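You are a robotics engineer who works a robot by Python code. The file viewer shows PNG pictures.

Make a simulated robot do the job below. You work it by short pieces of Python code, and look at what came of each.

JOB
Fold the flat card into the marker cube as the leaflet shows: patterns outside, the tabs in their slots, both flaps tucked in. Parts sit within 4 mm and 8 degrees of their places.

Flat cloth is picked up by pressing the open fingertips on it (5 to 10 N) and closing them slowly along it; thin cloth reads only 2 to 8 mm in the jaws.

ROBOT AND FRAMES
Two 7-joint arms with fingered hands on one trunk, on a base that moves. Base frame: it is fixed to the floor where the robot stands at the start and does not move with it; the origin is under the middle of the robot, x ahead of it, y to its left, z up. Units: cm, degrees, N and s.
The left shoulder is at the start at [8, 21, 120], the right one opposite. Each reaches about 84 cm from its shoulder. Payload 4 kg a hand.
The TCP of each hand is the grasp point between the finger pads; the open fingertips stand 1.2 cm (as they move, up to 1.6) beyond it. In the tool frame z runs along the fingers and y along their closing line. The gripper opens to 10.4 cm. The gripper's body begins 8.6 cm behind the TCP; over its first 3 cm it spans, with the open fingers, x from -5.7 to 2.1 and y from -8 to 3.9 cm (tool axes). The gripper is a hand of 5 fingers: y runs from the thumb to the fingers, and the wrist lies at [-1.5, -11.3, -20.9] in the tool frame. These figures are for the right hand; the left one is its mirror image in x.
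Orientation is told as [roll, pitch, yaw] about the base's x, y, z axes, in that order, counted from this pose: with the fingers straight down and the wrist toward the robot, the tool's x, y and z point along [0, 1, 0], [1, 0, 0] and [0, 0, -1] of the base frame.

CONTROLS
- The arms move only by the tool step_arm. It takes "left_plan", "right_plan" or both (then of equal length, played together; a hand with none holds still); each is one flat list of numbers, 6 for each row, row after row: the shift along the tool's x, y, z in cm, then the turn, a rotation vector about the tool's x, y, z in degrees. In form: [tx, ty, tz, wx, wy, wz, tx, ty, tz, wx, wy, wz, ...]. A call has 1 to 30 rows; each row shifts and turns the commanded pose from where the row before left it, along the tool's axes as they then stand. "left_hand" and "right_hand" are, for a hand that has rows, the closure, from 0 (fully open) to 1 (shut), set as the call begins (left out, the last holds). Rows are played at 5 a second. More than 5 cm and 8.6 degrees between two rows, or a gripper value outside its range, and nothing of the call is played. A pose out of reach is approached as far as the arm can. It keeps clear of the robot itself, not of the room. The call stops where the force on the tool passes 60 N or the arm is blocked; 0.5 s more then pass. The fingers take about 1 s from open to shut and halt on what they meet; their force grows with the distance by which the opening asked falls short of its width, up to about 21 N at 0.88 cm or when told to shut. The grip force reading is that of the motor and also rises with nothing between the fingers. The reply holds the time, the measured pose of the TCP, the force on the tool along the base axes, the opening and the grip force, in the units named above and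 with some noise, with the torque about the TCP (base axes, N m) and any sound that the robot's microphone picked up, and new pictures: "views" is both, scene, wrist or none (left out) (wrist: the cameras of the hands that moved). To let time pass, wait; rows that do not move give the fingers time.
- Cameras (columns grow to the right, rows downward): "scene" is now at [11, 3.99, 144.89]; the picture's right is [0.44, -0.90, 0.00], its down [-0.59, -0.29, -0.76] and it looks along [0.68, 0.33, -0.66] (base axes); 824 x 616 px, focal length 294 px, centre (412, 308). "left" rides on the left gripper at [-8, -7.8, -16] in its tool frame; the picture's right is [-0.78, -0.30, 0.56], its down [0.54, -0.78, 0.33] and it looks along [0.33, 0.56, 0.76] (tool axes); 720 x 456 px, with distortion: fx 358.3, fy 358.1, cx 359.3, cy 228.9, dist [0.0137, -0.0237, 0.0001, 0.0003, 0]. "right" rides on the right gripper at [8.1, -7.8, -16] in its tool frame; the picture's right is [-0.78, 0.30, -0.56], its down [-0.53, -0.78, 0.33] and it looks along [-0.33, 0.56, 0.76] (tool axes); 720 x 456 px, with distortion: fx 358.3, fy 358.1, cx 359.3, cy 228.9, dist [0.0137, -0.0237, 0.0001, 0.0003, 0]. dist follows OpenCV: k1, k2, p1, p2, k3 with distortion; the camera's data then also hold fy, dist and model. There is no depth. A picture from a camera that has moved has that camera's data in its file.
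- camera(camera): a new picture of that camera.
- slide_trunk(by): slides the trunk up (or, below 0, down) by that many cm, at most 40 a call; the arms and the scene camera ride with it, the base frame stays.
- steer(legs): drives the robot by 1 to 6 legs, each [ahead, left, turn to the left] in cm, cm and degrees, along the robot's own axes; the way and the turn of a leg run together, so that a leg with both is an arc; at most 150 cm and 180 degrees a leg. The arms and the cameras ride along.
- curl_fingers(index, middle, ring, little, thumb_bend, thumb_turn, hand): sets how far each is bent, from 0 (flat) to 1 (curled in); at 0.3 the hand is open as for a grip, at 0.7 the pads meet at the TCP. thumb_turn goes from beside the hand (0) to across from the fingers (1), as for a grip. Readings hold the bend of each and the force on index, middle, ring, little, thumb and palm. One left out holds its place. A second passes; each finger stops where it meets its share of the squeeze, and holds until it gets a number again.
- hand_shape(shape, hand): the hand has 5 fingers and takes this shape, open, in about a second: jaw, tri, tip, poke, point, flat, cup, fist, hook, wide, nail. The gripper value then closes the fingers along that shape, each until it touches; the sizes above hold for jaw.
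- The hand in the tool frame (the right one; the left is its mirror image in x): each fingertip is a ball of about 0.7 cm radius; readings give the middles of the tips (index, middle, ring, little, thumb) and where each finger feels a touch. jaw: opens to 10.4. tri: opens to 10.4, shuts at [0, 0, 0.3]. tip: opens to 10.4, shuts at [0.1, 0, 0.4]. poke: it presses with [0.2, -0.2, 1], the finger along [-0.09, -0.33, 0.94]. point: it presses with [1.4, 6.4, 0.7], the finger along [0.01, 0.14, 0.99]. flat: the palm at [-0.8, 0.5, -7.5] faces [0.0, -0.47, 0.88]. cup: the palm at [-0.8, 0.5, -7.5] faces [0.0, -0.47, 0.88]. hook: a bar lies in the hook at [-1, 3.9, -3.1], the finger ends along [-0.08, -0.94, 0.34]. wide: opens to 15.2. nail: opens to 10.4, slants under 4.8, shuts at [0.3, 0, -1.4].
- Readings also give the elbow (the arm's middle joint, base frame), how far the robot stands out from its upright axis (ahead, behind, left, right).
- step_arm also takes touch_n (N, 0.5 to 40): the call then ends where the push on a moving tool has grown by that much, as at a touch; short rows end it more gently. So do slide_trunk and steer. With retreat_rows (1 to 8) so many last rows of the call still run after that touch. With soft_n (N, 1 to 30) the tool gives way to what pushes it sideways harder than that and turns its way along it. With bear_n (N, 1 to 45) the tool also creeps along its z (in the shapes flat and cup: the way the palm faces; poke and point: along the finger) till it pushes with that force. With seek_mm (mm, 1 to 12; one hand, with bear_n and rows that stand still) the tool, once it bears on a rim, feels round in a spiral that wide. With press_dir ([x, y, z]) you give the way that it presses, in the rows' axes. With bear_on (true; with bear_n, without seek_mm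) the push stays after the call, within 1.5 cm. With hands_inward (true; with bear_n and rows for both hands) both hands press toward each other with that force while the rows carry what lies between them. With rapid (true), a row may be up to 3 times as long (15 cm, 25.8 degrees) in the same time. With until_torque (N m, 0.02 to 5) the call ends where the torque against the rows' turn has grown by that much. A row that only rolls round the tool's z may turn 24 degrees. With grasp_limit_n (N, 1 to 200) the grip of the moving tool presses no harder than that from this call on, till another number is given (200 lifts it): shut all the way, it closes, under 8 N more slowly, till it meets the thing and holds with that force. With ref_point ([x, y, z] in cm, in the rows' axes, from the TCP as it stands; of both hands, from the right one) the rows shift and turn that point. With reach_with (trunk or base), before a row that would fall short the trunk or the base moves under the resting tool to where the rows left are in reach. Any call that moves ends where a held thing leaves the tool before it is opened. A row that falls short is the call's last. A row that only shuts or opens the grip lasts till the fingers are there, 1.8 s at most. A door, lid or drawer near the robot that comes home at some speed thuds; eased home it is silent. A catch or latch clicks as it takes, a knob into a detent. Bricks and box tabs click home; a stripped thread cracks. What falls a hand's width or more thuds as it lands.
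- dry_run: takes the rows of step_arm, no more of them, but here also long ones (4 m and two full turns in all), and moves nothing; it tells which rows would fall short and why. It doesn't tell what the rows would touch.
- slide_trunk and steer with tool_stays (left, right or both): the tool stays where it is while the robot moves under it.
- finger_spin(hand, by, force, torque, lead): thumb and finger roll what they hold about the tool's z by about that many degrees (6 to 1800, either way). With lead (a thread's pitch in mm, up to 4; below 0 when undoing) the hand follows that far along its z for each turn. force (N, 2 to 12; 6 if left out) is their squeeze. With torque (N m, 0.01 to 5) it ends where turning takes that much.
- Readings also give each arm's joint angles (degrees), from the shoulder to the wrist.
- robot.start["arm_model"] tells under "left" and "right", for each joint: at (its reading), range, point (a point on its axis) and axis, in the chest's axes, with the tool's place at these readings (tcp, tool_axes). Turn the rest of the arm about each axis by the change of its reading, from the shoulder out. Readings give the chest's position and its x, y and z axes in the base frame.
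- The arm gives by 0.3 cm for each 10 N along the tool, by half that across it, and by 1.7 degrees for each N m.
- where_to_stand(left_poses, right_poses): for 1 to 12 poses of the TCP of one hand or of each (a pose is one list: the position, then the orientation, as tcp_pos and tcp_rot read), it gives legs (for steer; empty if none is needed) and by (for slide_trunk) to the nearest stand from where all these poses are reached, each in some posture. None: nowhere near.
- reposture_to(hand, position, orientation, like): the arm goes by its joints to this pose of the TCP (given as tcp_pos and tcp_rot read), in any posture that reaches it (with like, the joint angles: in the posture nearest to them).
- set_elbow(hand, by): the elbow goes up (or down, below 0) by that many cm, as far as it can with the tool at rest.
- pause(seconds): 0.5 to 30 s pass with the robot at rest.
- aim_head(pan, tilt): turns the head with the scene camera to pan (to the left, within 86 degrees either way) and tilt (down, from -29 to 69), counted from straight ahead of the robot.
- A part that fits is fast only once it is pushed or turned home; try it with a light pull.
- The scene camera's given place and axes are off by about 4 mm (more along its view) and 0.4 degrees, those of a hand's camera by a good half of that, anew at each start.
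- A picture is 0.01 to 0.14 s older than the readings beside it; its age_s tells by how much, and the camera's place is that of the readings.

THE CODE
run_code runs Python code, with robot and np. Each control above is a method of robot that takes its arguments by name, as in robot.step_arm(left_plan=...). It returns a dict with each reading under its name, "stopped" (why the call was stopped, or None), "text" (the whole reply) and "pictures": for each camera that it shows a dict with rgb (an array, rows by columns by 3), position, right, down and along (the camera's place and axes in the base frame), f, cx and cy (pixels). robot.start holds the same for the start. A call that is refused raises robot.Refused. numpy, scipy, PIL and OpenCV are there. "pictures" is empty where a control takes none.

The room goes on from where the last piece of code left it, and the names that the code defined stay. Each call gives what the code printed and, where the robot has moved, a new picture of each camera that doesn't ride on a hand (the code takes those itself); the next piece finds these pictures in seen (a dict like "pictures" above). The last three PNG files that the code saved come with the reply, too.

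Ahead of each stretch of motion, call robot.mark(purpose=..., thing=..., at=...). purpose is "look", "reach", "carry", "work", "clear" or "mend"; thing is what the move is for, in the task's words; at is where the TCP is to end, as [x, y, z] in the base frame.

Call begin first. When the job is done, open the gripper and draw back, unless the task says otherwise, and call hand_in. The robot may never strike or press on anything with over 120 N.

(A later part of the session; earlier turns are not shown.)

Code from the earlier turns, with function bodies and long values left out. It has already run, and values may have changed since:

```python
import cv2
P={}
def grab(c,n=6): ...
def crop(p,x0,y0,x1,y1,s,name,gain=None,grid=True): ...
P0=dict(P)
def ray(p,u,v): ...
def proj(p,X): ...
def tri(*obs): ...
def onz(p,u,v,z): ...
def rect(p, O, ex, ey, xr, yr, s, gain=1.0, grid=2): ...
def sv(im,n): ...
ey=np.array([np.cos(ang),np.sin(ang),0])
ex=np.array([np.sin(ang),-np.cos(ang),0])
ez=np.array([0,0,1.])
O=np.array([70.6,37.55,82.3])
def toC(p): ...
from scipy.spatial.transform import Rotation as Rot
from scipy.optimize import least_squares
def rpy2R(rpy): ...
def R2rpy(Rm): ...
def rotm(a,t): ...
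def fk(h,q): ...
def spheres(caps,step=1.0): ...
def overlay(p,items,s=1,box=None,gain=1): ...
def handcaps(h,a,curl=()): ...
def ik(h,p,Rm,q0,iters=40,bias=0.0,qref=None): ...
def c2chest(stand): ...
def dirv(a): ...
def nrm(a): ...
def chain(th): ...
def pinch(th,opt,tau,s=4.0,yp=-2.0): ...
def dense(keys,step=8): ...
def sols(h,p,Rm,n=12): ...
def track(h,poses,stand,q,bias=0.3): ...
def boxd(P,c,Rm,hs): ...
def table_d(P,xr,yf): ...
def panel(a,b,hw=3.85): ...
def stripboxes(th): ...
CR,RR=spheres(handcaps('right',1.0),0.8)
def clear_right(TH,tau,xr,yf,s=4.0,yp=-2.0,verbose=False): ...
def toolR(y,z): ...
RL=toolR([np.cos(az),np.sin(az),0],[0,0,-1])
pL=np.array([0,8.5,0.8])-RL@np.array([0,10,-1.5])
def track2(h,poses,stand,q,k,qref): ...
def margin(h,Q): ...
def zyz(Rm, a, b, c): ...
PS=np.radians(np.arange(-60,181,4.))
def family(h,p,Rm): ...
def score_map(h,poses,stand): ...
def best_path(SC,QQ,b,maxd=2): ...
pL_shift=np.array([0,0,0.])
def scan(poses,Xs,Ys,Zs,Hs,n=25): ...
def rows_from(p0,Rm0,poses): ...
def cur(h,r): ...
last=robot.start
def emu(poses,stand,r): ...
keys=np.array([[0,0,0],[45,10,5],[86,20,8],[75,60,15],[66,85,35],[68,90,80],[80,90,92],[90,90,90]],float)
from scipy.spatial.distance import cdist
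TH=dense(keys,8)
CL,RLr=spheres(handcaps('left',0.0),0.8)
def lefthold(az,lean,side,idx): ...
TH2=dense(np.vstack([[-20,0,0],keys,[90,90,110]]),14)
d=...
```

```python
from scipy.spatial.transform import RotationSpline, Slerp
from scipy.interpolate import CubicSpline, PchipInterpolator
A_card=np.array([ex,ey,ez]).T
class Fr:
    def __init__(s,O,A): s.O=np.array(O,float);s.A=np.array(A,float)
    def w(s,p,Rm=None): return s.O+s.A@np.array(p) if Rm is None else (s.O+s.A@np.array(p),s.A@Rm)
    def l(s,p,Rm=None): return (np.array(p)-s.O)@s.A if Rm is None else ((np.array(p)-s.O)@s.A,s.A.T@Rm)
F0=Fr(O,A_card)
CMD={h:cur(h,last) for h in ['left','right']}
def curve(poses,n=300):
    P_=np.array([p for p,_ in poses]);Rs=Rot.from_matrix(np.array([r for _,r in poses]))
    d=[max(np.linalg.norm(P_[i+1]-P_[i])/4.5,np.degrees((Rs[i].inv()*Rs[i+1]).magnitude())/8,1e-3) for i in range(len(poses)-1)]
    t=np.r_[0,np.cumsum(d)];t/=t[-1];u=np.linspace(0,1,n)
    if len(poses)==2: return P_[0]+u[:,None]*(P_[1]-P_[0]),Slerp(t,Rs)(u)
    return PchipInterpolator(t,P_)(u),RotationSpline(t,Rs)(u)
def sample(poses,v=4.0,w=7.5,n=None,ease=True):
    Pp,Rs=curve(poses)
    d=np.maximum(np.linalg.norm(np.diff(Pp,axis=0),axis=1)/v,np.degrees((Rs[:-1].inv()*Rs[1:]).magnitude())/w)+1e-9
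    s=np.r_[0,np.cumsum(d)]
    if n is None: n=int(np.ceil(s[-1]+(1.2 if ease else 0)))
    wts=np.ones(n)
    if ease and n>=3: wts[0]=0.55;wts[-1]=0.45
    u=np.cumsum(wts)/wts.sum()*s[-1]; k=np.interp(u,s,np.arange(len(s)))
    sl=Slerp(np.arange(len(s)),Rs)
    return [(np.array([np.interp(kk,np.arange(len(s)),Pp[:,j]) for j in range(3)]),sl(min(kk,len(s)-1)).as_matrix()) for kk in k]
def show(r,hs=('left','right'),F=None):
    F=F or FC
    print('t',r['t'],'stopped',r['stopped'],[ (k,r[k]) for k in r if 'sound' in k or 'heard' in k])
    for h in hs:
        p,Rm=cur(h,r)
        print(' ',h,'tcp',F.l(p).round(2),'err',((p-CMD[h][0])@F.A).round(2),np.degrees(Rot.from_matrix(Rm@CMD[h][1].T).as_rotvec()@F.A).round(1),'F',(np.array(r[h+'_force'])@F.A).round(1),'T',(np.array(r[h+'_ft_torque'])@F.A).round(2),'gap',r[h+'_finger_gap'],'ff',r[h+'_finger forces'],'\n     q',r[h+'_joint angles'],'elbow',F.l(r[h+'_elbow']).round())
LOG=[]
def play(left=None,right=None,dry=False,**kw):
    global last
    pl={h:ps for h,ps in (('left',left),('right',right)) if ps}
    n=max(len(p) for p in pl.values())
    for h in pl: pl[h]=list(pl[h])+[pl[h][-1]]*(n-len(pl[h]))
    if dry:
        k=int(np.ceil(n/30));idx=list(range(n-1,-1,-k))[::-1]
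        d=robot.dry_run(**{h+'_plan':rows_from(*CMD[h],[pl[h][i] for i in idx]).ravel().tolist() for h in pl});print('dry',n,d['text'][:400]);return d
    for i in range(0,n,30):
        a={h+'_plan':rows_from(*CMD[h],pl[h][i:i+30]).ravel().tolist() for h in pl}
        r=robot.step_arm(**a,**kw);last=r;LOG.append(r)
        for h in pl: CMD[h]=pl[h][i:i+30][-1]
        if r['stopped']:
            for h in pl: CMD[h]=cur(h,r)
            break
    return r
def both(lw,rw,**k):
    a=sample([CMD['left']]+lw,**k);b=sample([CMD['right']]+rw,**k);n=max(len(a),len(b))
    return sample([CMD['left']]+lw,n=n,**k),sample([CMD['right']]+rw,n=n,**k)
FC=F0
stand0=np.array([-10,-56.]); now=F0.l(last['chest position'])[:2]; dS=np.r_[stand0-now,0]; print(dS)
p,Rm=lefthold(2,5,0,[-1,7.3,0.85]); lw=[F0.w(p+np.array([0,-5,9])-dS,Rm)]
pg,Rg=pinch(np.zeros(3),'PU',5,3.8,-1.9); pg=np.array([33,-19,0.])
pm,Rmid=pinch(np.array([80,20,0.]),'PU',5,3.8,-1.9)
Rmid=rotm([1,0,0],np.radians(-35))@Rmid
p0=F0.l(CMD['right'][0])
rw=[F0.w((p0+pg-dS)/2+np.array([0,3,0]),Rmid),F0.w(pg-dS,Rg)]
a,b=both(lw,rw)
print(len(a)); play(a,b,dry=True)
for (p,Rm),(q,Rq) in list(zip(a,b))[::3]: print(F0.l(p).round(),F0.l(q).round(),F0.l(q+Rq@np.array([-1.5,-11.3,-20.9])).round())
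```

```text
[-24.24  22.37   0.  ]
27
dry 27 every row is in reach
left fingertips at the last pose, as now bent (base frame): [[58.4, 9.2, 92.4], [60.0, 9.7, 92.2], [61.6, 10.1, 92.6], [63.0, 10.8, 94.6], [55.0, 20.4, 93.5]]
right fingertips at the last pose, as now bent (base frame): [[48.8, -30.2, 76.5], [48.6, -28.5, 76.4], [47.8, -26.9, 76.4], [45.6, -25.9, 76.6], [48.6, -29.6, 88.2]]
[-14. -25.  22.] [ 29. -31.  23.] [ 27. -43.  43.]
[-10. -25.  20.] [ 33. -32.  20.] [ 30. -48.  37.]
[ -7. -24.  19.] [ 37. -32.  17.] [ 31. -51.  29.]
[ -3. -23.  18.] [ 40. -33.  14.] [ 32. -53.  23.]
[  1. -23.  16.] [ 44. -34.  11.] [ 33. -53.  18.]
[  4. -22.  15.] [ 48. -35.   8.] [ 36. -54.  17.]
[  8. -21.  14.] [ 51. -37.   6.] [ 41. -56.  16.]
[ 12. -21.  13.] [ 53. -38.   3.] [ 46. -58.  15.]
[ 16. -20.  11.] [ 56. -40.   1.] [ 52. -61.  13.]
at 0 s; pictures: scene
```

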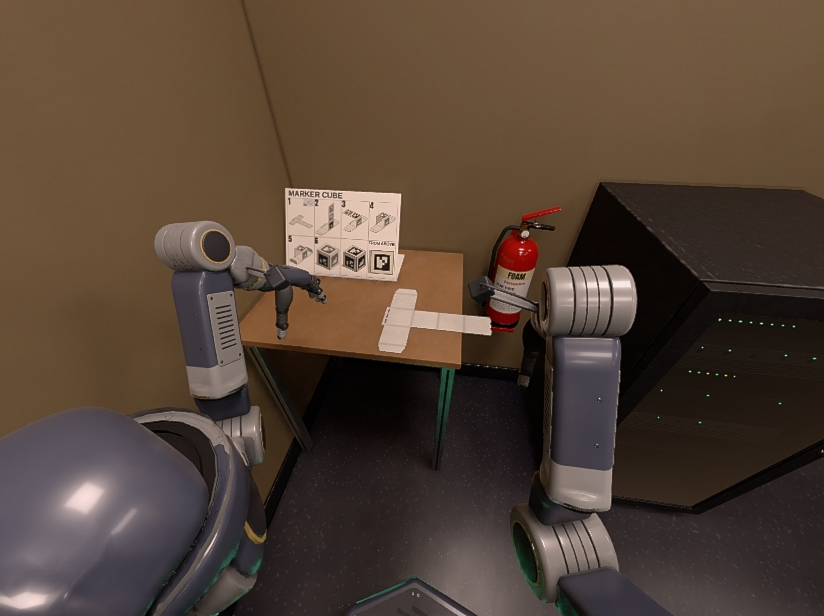

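```python
robot.mark(purpose="reach",thing="flat card",at=lw[0][0].round(1).tolist())
r=play(a,b,right_hand=0.55);show(r)
print(r['stands out'])
```

```text
t 6.5 stopped None []
  left tcp [ 17.49 -19.86  10.76] err [ 0.07 -0.17  0.12] [-0.2 -0.   0.1] F [-0.   1.2  0. ] T [-0.    0.02  0.02] gap 10.33 ff [0.0, 0.1, 0.0, 0.0, 0.0, 0.0] 
     q [28.9, 59.1, -48.2, 68.3, 67.5, -88.9, -47.5] elbow [ -9. -40.  21.]
  right tcp [ 57.3  -41.48   0.04] err [ 0.06 -0.12  0.04] [ 0.2 -0.1  0.4] F [0.7 0.6 0.7] T [ 0.01 -0.01 -0.02] gap 4.65 ff [0.1, 0.1, 0.1, 0.0, 0.0, 0.0] 
     q [-18.2, -13.8, 39.9, 101.4, 45.1, -48.7, 132.3] elbow [ 36. -86.   9.]
[64.0, 27.0, 41.6, 38.3]
at 6 s; pictures: scene
```

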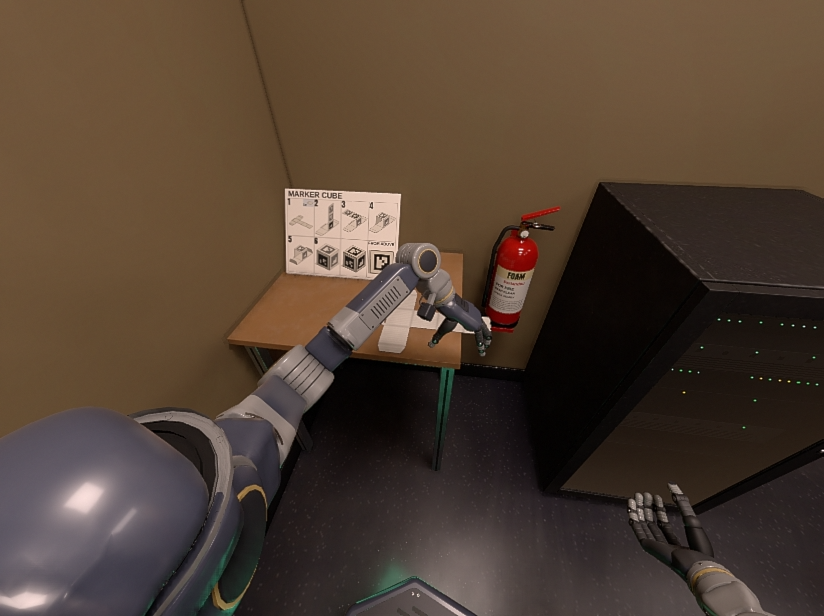

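```python
dB=A_card@dS
robot.mark(purpose="reach",thing="flat card",at=(CMD['left'][0]+dB).round(1).tolist())
r=robot.steer(legs=[[float(dB[0]),float(dB[1]),0]]);last=r
CMD={h:cur(h,r) for h in CMD};show(r);print(r['robot x, y, heading'],F0.l(r['chest position']))
r=robot.aim_head(pan=0,tilt=52);last=r
for c in ['left','right']: P[c]=grab(c,6)
sv(P['left']['rgb'],'l.png');sv(P['right']['rgb'],'r.png')
```

```text
t 9.1 stopped None []
  left tcp [-6.64  2.72 10.75] err [0. 0. 0.] [0. 0. 0.] F [ 0.1  0.8 -0.5] T [-0.01  0.   -0.03] gap 10.33 ff [0.0, 0.0, 0.0, 0.0, 0.0, 0.1] 
     q [28.9, 59.1, -48.2, 68.3, 67.5, -89.0, -47.5] elbow [-34. -18.  21.]
  right tcp [ 33.17 -19.01   0.01] err [0. 0. 0.] [0. 0. 0.] F [ 0.1  0.4 -0.1] T [-0.    0.02 -0.01] gap 4.65 ff [0.0, 0.0, 0.1, 0.0, 0.0, 0.0] 
     q [-18.2, -13.9, 39.9, 101.4, 45.1, -48.7, 132.3] elbow [ 12. -64.   9.]
[14.2, 29.52, -0.2] [ -9.85 -55.87  37.76]
at 10 s; pictures: scene, l.png, r.png
```

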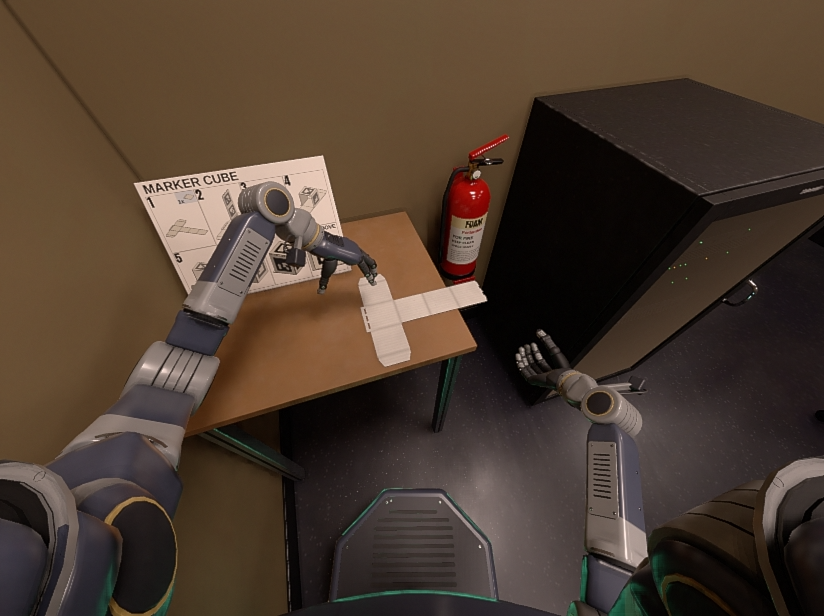

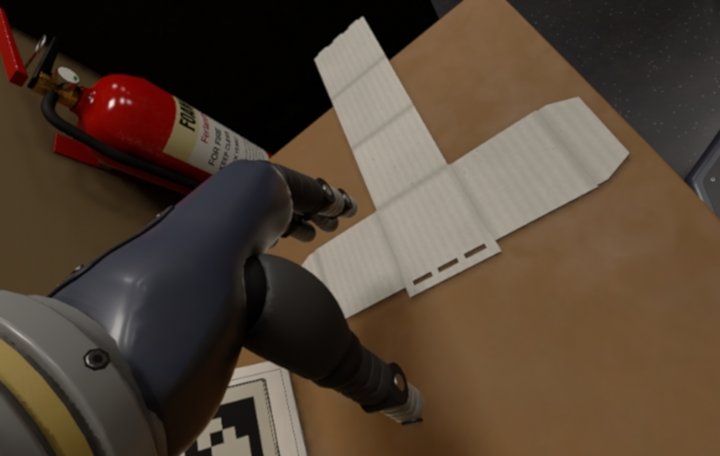

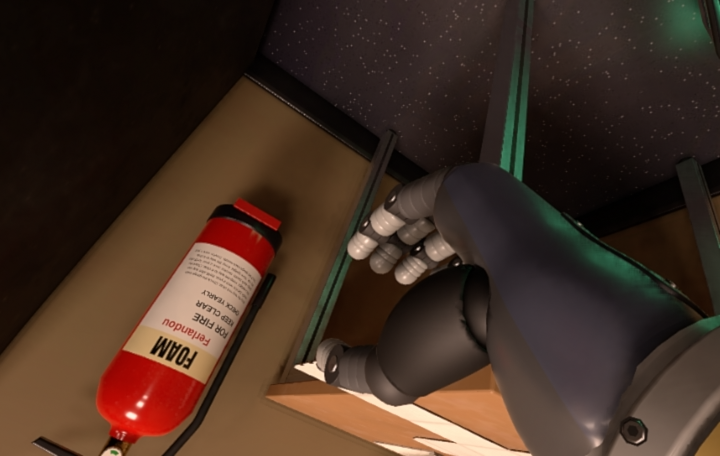

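```python
P['scene']=grab('scene',6);P1=dict(P)
L1=P1['left']
crop(L1,390,190,530,310,9,'a.png',1.5)
sv(rect(L1,F0.w([0,0,0.2]),ex,ey,(-8,30),(-17,15),34,1.5,grid=2),'b.png')
crop(L1,300,5,420,110,9,'c.png',1.5)
```

```text
at 10 s; pictures: a.png, b.png, c.png
```

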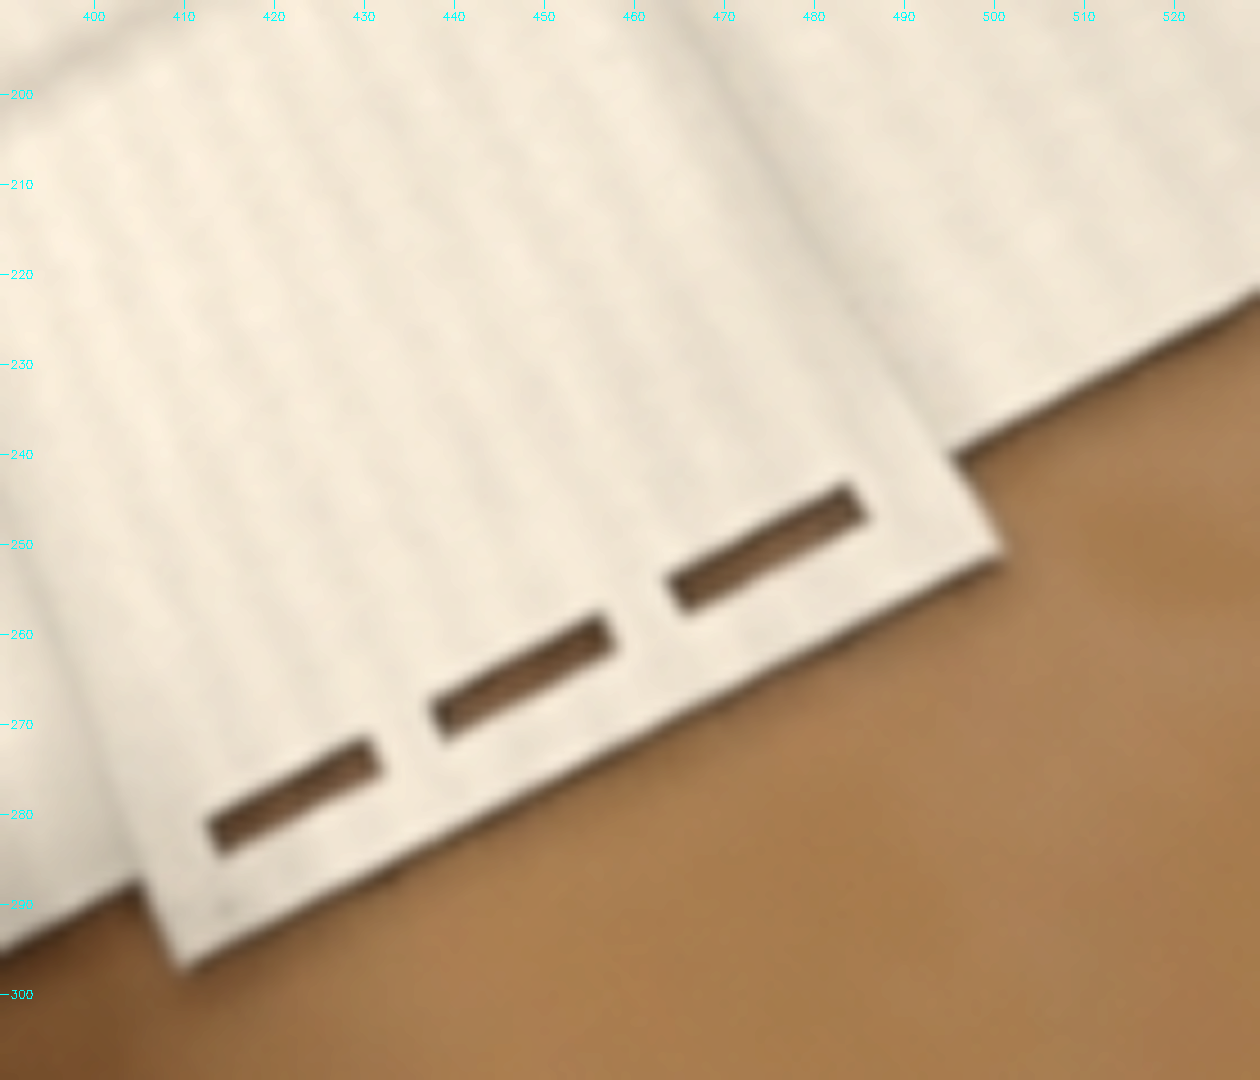

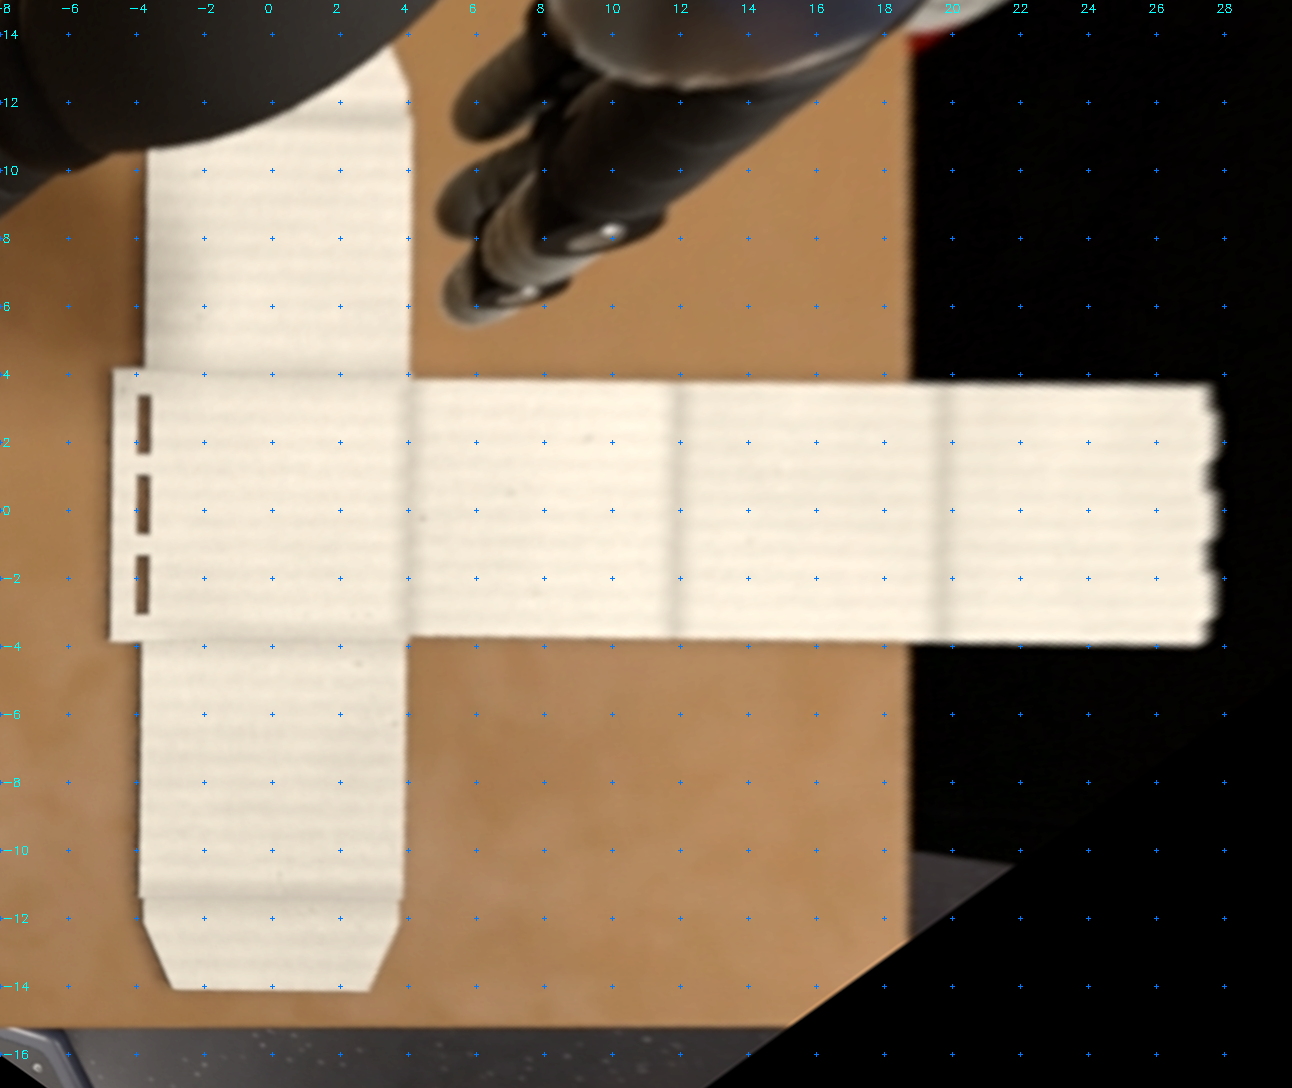

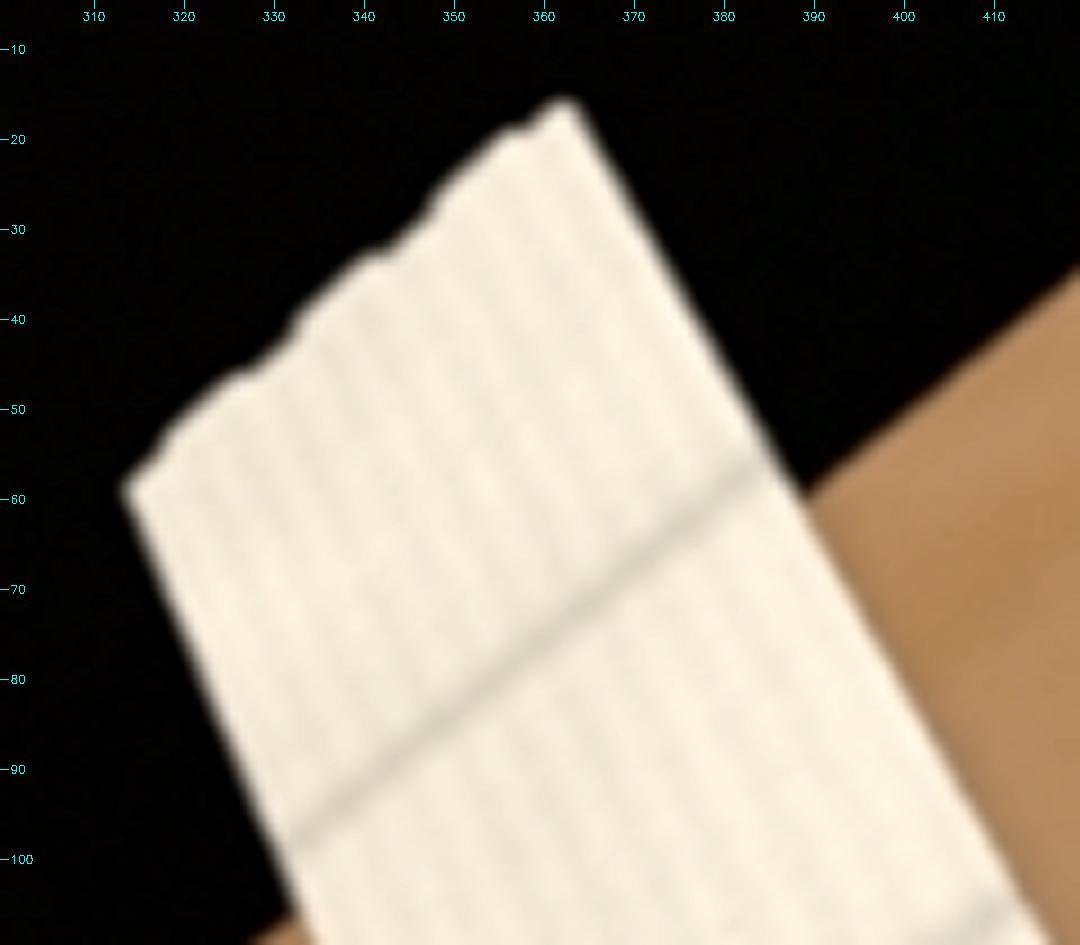

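```python
from scipy.ndimage import map_coordinates, gaussian_filter
def adj(p,d):
    # camera correction d=(tx,ty,tz,rx,ry,rz) in the camera's own axes, cm and degrees
    q=dict(p);B=np.array([p['right'],p['down'],p['along']]).T
    q['position']=np.array(p['position'])+B@np.array(d[:3]);B=B@Rot.from_rotvec(np.radians(d[3:])).as_matrix()
    q['right'],q['down'],q['along']=B.T;return q
def chan(p):
    im=p['rgb'].astype(float); return gaussian_filter(im[...,2],0.6)
def find_edges(p,segs,rad=4,step=0.35,mask=None,thr=10,g=None):
    g=chan(p) if g is None else g;out=[]
    for k,(a,b,inw) in enumerate(segs):
        n=max(2,int(np.linalg.norm(b-a)/step))
        for t in (np.arange(n)+.5)/n:
            X=a+(b-a)*t;u=proj(p,np.array([X,X+(b-a)*0.01,X+inw*0.1]))
            tg=u[1]-u[0];tg/=np.linalg.norm(tg);nn=np.array([-tg[1],tg[0]])
            if nn@(u[2]-u[0])<0: nn=-nn
            if not(rad+2<u[0,0]<g.shape[1]-rad-3 and rad+2<u[0,1]<g.shape[0]-rad-3): continue
            if mask is not None and mask[int(u[0,1]),int(u[0,0])]: continue
            s=np.arange(-rad-1,rad+1.01,0.25);pts=u[0]+s[:,None]*nn
            v=np.mean([map_coordinates(g,[(pts+o*tg)[:,1],(pts+o*tg)[:,0]],order=1) for o in (-1,0,1)],0)
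            d=v[8:]-v[:-8];i=d.argmax()
            if d[i]<thr or i==0 or i==len(d)-1: continue
            lo=max(0,i-4);hi=min(len(d),i+5);w=np.maximum(d[lo:hi]-0.6*d[i],0);ss=(s[4:-4][lo:hi]*w).sum()/w.sum()
            out.append((k,t,u[0]+ss*nn,nn))
    return out
def edge_res(p,segs,E):
    if not E: return np.zeros(0)
    X=np.array([segs[k][0]+(segs[k][1]-segs[k][0])*t for k,t,_,_ in E])
    return ((proj(p,X)-np.array([e[2] for e in E]))*np.array([e[3] for e in E])).sum(1)
def handmask(p,r,grow=0.5):
    m=np.zeros(p['rgb'].shape[:2],np.uint8)
    for h in ['left','right']:
        a=float(np.clip(1-r[h+'_finger_gap']/10.4,0,1));C,Rr=spheres(handcaps(h,a),0.5);pp,Rm=cur(h,r);C=C@Rm.T+pp
        z=(C-p['position'])@p['along'];uv=proj(p,C)
        for (u,v),zz,rr in zip(uv,z,Rr):
            if zz>rr+2 and abs(u)<3000 and abs(v)<3000: cv2.circle(m,(int(u),int(v)),int(p['f']*(rr+grow)/zz),255,-1)
    return m
def flatsegs(x):
    cx,cy,cz,yaw,ws,wl,xl,wb,xe,ye,xs0,xs1,xo=x
    Rz=rotm([0,0,1],np.radians(yaw));c=np.array([cx,cy,cz]);S_=[]
    def add(a,b,n): S_.append((F0.w(c+Rz@np.r_[a,0]),F0.w(c+Rz@np.r_[b,0]),F0.A@Rz@np.r_[n,0]))
    for s in (1,-1):
        add([4.4,s*ws],[27,s*ws],[0,-s]); add([-wl,s*4.4],[-wl,s*11],[1,0]); add([wl,s*4.4],[wl,s*11],[-1,0]); add([-2.5,s*ye],[2.5,s*ye],[0,-s]); add([-4.6,s*wb],[-4.2,s*wb],[0,-s])
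    add([xl,-3.7],[xl,3.7],[1,0])
    for y in (-2.35,0,2.35): add([xe,y-0.4],[xe,y+0.4],[-1,0])
    return S_
x=np.array([0.1,0.15,0.2,-0.4,3.8,3.93,-4.8,4.02,27.8,14.3,-4.1,-3.7,0])
views=[(P0['left'],'left',robot.start),(P0['right'],'right',robot.start),(P0['scene'],'scene',robot.start),(P1['left'],'left',last),(P1['scene'],'scene',last)]
masks=[handmask(p,r) for p,_,r in views]
D={c:np.zeros(6) for c in ['left','right','scene']}
for it,rad in enumerate([6,4,2.5,2]):
    Es=[find_edges(adj(p,D[c]),flatsegs(x),rad,mask=m) for (p,c,_),m in zip(views,masks)]
    def f(v):
        Dd=dict(left=v[13:19],right=v[19:25],scene=v[25:31]);sg=flatsegs(v[:13])
        rs=[edge_res(adj(p,Dd[c]),sg,E)/1.0 for (p,c,_),E in zip(views,Es)]
        return np.concatenate(rs+[Dd['left']/np.r_[[.2]*3,[.22]*3],Dd['right']/np.r_[[.2]*3,[.22]*3],Dd['scene']/np.r_[.4,.4,.6,[.4]*3],(v[10:13]-[-4.1,-3.7,0])])
    s=least_squares(f,np.r_[x,D['left'],D['right'],D['scene']],loss='soft_l1')
    x=s.x[:13];D=dict(left=s.x[13:19],right=s.x[19:25],scene=s.x[25:31])
    print(x,[len(E) for E in Es],[np.median(np.abs(edge_res(adj(p,D[c]),flatsegs(x),E))).round(2) for (p,c,_),E in zip(views,Es)])
print(D)
xflat=x.copy()
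```

```text
[-0.08  0.33 -0.16 -0.62  3.88  3.98 -4.93  4.13 28.23 14.57 -4.1  -3.7  -0.  ] [207, 141, 259, 230, 248] [np.float64(0.07), np.float64(0.1), np.float64(0.1), np.float64(0.14), np.float64(0.09)]
[-0.08  0.33 -0.17 -0.61  3.88  3.98 -4.93  4.14 28.26 14.58 -4.1  -3.7  -0.  ] [210, 142, 259, 231, 249] [np.float64(0.06), np.float64(0.09), np.float64(0.1), np.float64(0.15), np.float64(0.08)]
[-0.08  0.34 -0.17 -0.61  3.88  3.98 -4.93  4.14 28.26 14.58 -4.1  -3.7  -0.  ] [212, 143, 259, 231, 249] [np.float64(0.06), np.float64(0.09), np.float64(0.1), np.float64(0.15), np.float64(0.08)]
[-0.08  0.34 -0.17 -0.61  3.88  3.98 -4.93  4.14 28.26 14.58 -4.1  -3.7   0.  ] [212, 143, 259, 231, 249] [np.float64(0.06), np.float64(0.09), np.float64(0.1), np.float64(0.15), np.float64(0.08)]
{'left': array([-0.06,  0.28, -0.43, -0.13,  0.02,  0.08]), 'right': array([ 0.04, -0.  ,  0.21, -0.02,  0.08, -0.02]), 'scene': array([-0.47, -0.24,  0.62, -0.01,  0.38,  0.23])}
at 10 s; pictures: none, as the robot has not moved
```

```python
def frame_from(F,c,yaw): return Fr(F.w(c),F.A@rotm([0,0,1],np.radians(yaw)))
F1=frame_from(F0,xflat[:3],xflat[3]);FC=F1   # origin: middle of the base, on the card's top
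p,Rm=lefthold(2,5,0,[-1,7.4,0.8])
tg=F1.w(p,Rm)
robot.mark(purpose="reach",thing="far lid of the card",at=tg[0].round(1).tolist())
a=sample([CMD['left'],F1.w(p+[0,-0.8,4.5],Rm),F1.w(p+[0,0,1.0],Rm)],v=2.5)
r=play(left=a);show(r,['left'])
r=robot.step_arm(left_plan=[0]*6*6,bear_n=6);last=r;CMD['left']=cur('left',r);show(r,['left']);print(r['text'])
pp,RRm=cur('left',r);print(F1.l(np.array(r['left_fingertips'])@RRm.T+pp))
P['left']=grab('left',4);sv(P['left']['rgb'],'l.png')
```

```text
t 12.1 stopped None []
  left tcp [-6.76  7.83  2.66] err [0.06 0.05 0.07] [ 0.1 -0.1  0. ] F [-1.7  0.3  0. ] T [ 0.01 -0.02  0.  ] gap 10.33 ff [0.0, 0.1, 0.1, 0.0, 0.1, 0.0] 
     q [22.0, 59.6, -46.5, 44.1, 67.5, -78.1, -64.9] elbow [-31. -18.  21.]
t 13.6 stopped None []
  left tcp [-6.82  7.79  1.65] err [0. 0. 0.] [0. 0. 0.] F [-0.  -1.5  5.1] T [ 0.05 -0.31 -0.02] gap 10.31 ff [0.0, 5.1, 0.0, 0.0, 0.0, 0.1] 
     q [22.0, 58.7, -46.1, 43.1, 67.7, -76.9, -66.4] elbow [-30. -18.  21.]
t: 13.6
left_tcp_pos: [76.34, 46.54, 83.78]
left_tcp_rot: [0.4, 4.2, -70.9]
left_force: [-1.4, -0.4, 5.1]
left_mean force: [-0.39, 0.35, 2.06]
left_ft_torque: [-0.28, -0.14, -0.02]
left_finger_gap: 10.31
left_gripper_force: 0.0
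left_shape: jaw
left_bend: [0.3, 0.3, 0.3, 0.3, 0.3, 0.97]
left_finger forces: [0.0, 5.1, 0.0, 0.0, 0.0, 0.1]
left_fingertips: [[-0.55, 5.77, 0.25], [1.17, 5.88, 0.29], [2.83, 5.96, 0.0], [4.31, 5.75, -1.87], [0.07, -5.85, 0.22]]
left_touch: [-, [0.81, 6.16, 1.07], -, -, -]
left_joint angles: [22.0, 58.7, -46.1, 43.1, 67.7, -76.9, -66.4]
left_elbow: [44.87, 61.38, 103.5]
right_tcp_pos: [62.5, 0.1, 82.26]
right_tcp_rot: [156.8, 89.8, -10.5]
right_force: [0.1, 0.5, 0.7]
right_mean force: [-0.12, 0.08, 0.04]
right_ft_torque: [-0.01, 0.01, -0.01]
right_finger_gap: 4.65
right_gripper_force: 0.0
right_shape: jaw
right_bend: [0.52, 0.52, 0.52, 0.52, 0.52, 1.0]
right_finger forces: [0.0, 0.0, 0.0, 0.1, 0.0, 0.0]
right_fingertips: [[0.59, 3.17, 0.45], [-1.07, 3.08, 0.41], [-2.67, 3.08, -0.01], [-4.34, 3.27, -1.2], [0.07, -3.11, 0.33]]
right_joint angles: [-18.2, -13.9, 39.9, 101.4, 45.2, -48.6, 132.3]
right_elbow: [13.44, 7.13, 91.19]
left joints allow a turn about the tool's z of: [20.0, -170.0]
trunk travel left (down, up): [-57.5, 26.5]
robot x, y, heading: [14.2, 29.52, -0.2]
stands out: [69.0, 27.0, 38.7, 38.3]
chest position: [14.34, 29.98, 119.98]
chest axes: [[1.0, -0.0016, -0.0015], [0.0016, 1.0, 0.0], [0.0015, 0.0, 1.0]]
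head pan, tilt: [0.1, 52.0]
[[ -1.07   7.45   0.98]
 [ -1.02   9.17   0.94]
 [ -0.98  10.83   1.24]
 [ -1.1   12.29   3.13]
 [-12.67   7.66   1.86]]
at 14 s; pictures: scene, l.png
```

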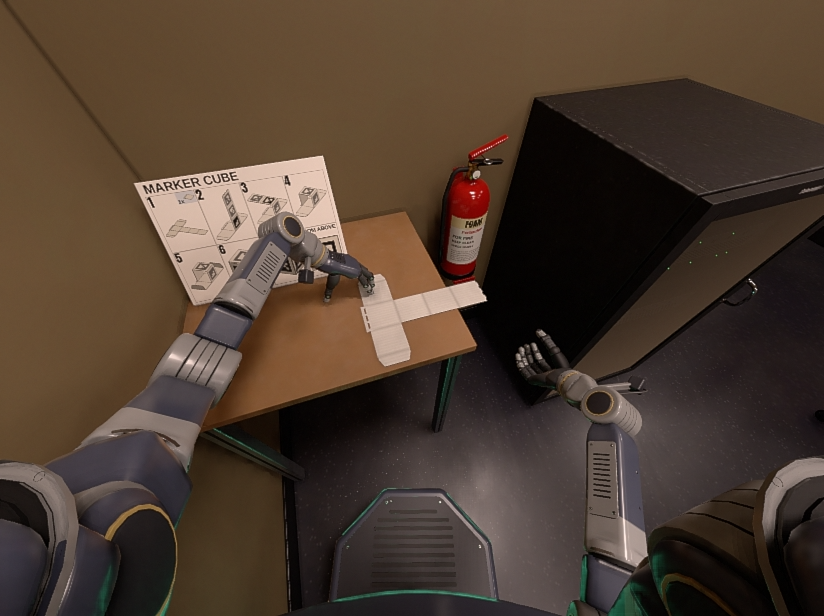

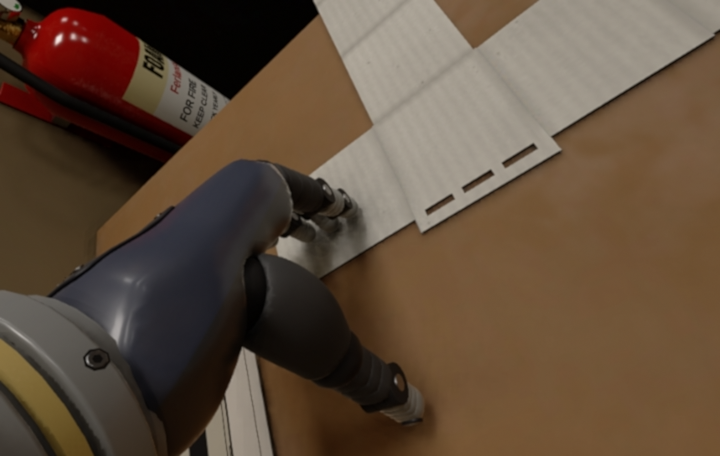

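```python
P['left']=grab('left',6);P2=dict(P);r2=last
p0,Rm0=F1.l(*CMD['left'])
piv=p0+Rm0@np.array([0.81,6.16,1.07])
Rt=rotm([1,0,0],np.radians(1.5))
Rm1=Rt@Rm0;p1=piv+Rt@(p0-piv)
sl=np.array([9,-4,0.])
ps=[F1.w(p1,Rm1)]+sample([F1.w(p1,Rm1),F1.w(p1+sl,Rm1)],v=1.0);ps.append(ps[-1])
robot.mark(purpose="carry",thing="flat card",at=ps[-1][0].round(1).tolist())
r=play(left=ps,bear_n=7,bear_on=True);show(r,['left']);print(r['left_touch'])
CMD['left']=cur('left',r)
P['left']=grab('left',6);P['right']=grab('right',6);P['scene']=grab('scene',4);sv(P['left']['rgb'],'l.png');sv(P['right']['rgb'],'r.png')
```

```text
t 16.7 stopped None []
  left tcp [2.17 3.86 1.65] err [-0.01  0.1   0.03] [-0.1 -0.4  0.4] F [-2.2  0.9  8. ] T [ 0.06 -0.45  0.08] gap 10.4 ff [0.0, 8.0, 0.0, 0.0, 0.1, 0.1] 
     q [14.1, 55.3, -47.1, 50.5, 62.3, -71.6, -53.9] elbow [-27. -19.  20.]
[None, [0.64, 6.27, 1.08], None, None, None]
at 17 s; pictures: scene, l.png, r.png
```

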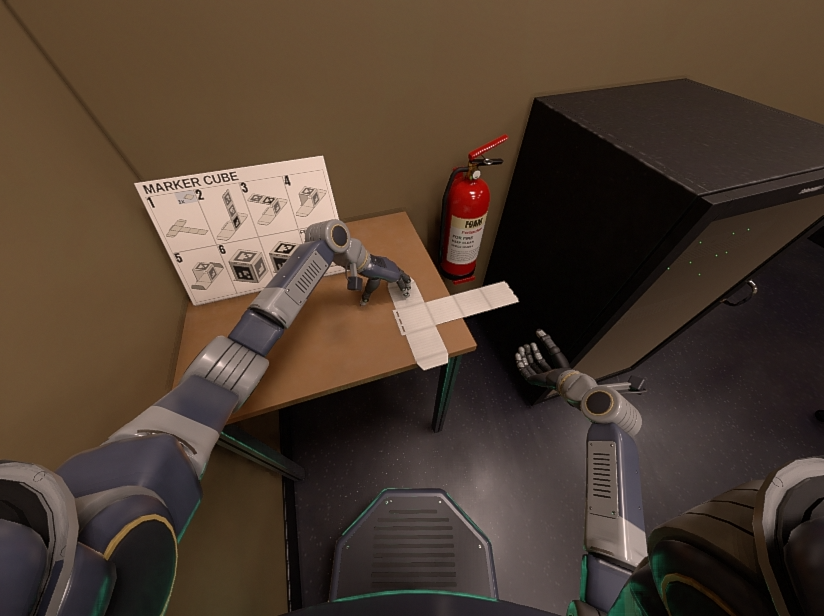

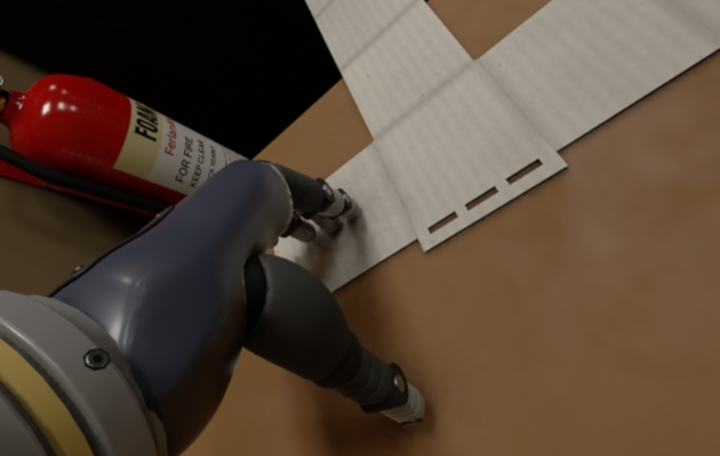

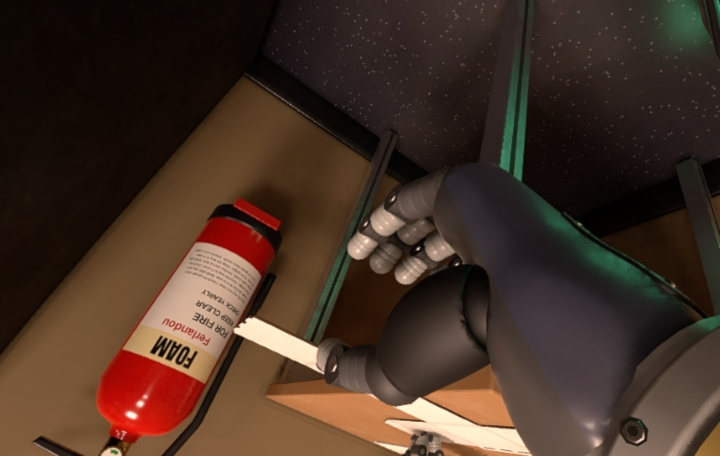

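```python
P3=dict(P);r3=last
DIM=dict(ws=3.85,wl=3.95,xl=-4.9,wb=4.08,xe=28.1,ye=14.45,s0=-4.07,s1=-3.7,sw=0.88,sp=2.38)
names=list(DIM)
def flatsegs2(pose,dm,F=F0,strip=True):
    d=dict(zip(names,dm));Rz=rotm([0,0,1],np.radians(pose[3]));c=np.array(pose[:3]);S_=[]
    def add(a,b,n): S_.append((F.w(c+Rz@np.r_[a,0]),F.w(c+Rz@np.r_[b,0]),F.A@Rz@np.r_[n,0]))
    for s in (1,-1):
        add([4.4,s*d['ws']],[27 if strip else 11.5,s*d['ws']],[0,-s]); add([-d['wl'],s*4.4],[-d['wl'],s*11],[1,0]); add([d['wl'],s*4.4],[d['wl'],s*11],[-1,0]); add([-2.5,s*d['ye']],[2.5,s*d['ye']],[0,-s]); add([-4.7,s*d['wb']],[-4.2,s*d['wb']],[0,-s])
    add([d['xl'],-3.7],[d['xl'],3.7],[1,0])
    if strip:
        for y in (-2.35,0,2.35): add([d['xe'],y-0.4],[d['xe'],y+0.4],[-1,0])
    return S_
def slotsegs(pose,dm,F=F0):
    d=dict(zip(names,dm));Rz=rotm([0,0,1],np.radians(pose[3]));c=np.array(pose[:3]);S_=[]
    def add(a,b,n): S_.append((F.w(c+Rz@np.r_[a,0]),F.w(c+Rz@np.r_[b,0]),F.A@Rz@np.r_[n,0]))
    for y in (-d['sp'],0,d['sp']):
        add([d['s0'],y-.7],[d['s0'],y+.7],[-1,0]);add([d['s1'],y-.7],[d['s1'],y+.7],[1,0])
        for s in (1,-1): add([d['s0']+.12,y+s*d['sw']],[d['s1']-.12,y+s*d['sw']],[0,s])
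    return S_
views=[(P0['left'],'left',robot.start,0,0),(P0['right'],'right',robot.start,0,0),(P0['scene'],'scene',robot.start,0,0),(P1['left'],'left',LOG[0]|{k:v for k,v in r2.items() if 0},0,1),(P1['scene'],'scene',None,0,0),(P2['left'],'left',r2,0,1),(P3['left'],'left',r3,1,1)]
mk=masks+[handmask(P2['left'],r2),handmask(P3['left'],r3)]
def segs_for(v,i):
    pose=v[:4] if views[i][3]==0 else np.r_[v[4:6],v[2],v[6]];dm=v[7:17]
    sg=flatsegs2(pose,dm,strip=views[i][3]==0)
    return sg+slotsegs(pose,dm) if views[i][4] else sg
v=np.r_[xflat[:2],-0.05,xflat[3],xflat[0]+8.6,xflat[1]-3.8,0,list(DIM.values()),D['left'],D['right'],D['scene'],0]
def Dof(v): return dict(left=v[17:23],right=v[23:29],scene=v[29:35])
for it,rad in enumerate([9,4,2.5,2,2]):
    Es=[]
    for i,(p,c,*_) in enumerate(views):
        E=find_edges(adj(p,Dof(v)[c]),segs_for(v,i),rad if i==6 else min(rad,2.5),mask=mk[i])
        if it<2: E=[e for e in E if e[0]<(11 if i==6 else 14)]
        Es.append(E)
    def f(v):
        Dd=Dof(v)
        rs=[(edge_res(adj(p,Dd[c]),segs_for(v,i),E)-v[35])/1.0 for i,((p,c,*_),E) in enumerate(zip(views,Es))]
        return np.concatenate(rs+[Dd['left']/np.r_[[.2]*3,[.22]*3],Dd['right']/np.r_[[.2]*3,[.22]*3],Dd['scene']/np.r_[.4,.4,.6,[.4]*3],[(v[2]+0.04)/0.05],(v[7:17]-list(DIM.values()))*0.3])
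    v=least_squares(f,v,loss='soft_l1',f_scale=0.5).x
print(v[:7],dict(zip(names,v[7:17].round(2))),Dof(v),v[35])
print([len(E) for E in Es],[float(np.median(np.abs(edge_res(adj(p,Dof(v)[c]),segs_for(v,i),E)-v[35])).round(2)) for i,((p,c,*_),E) in enumerate(zip(views,Es))])
D=Dof(v);vflat=v.copy()
F1=frame_from(F0,v[:3],v[3]);F2=frame_from(F0,np.r_[v[4:6],v[2]],v[6]);FC=F2
sv(rect(adj(P3['left'],D['left']),F2.O,F2.A[:,0],F2.A[:,1],(-6,14),(-9,7),60,1.5,grid=1),'a.png')
sv(rect(adj(P1['left'],D['left']),F1.O,F1.A[:,0],F1.A[:,1],(-6,30),(-16,14),36,1.5,grid=1),'b.png')
```

```text
[-0.03  0.5  -0.05 -1.11  8.95 -3.08 -0.06] {'ws': np.float64(3.89), 'wl': np.float64(3.99), 'xl': np.float64(-4.95), 'wb': np.float64(4.14), 'xe': np.float64(28.47), 'ye': np.float64(14.69), 's0': np.float64(-4.22), 's1': np.float64(-3.79), 'sw': np.float64(0.91), 'sp': np.float64(2.44)} {'left': array([-0.21,  0.39, -0.68,  0.16, -0.13,  0.45]), 'right': array([ 0.34,  0.13, -0.15, -0.18,  0.02,  0.31]), 'scene': array([-0.67, -0.24, -0.22,  0.13,  0.58,  0.65])} 0.15395505941254234
[213, 143, 259, 268, 249, 178, 51] [0.1, 0.1, 0.09, 0.1, 0.08, 0.18, 0.32]
at 17 s; pictures: a.png, b.png
```

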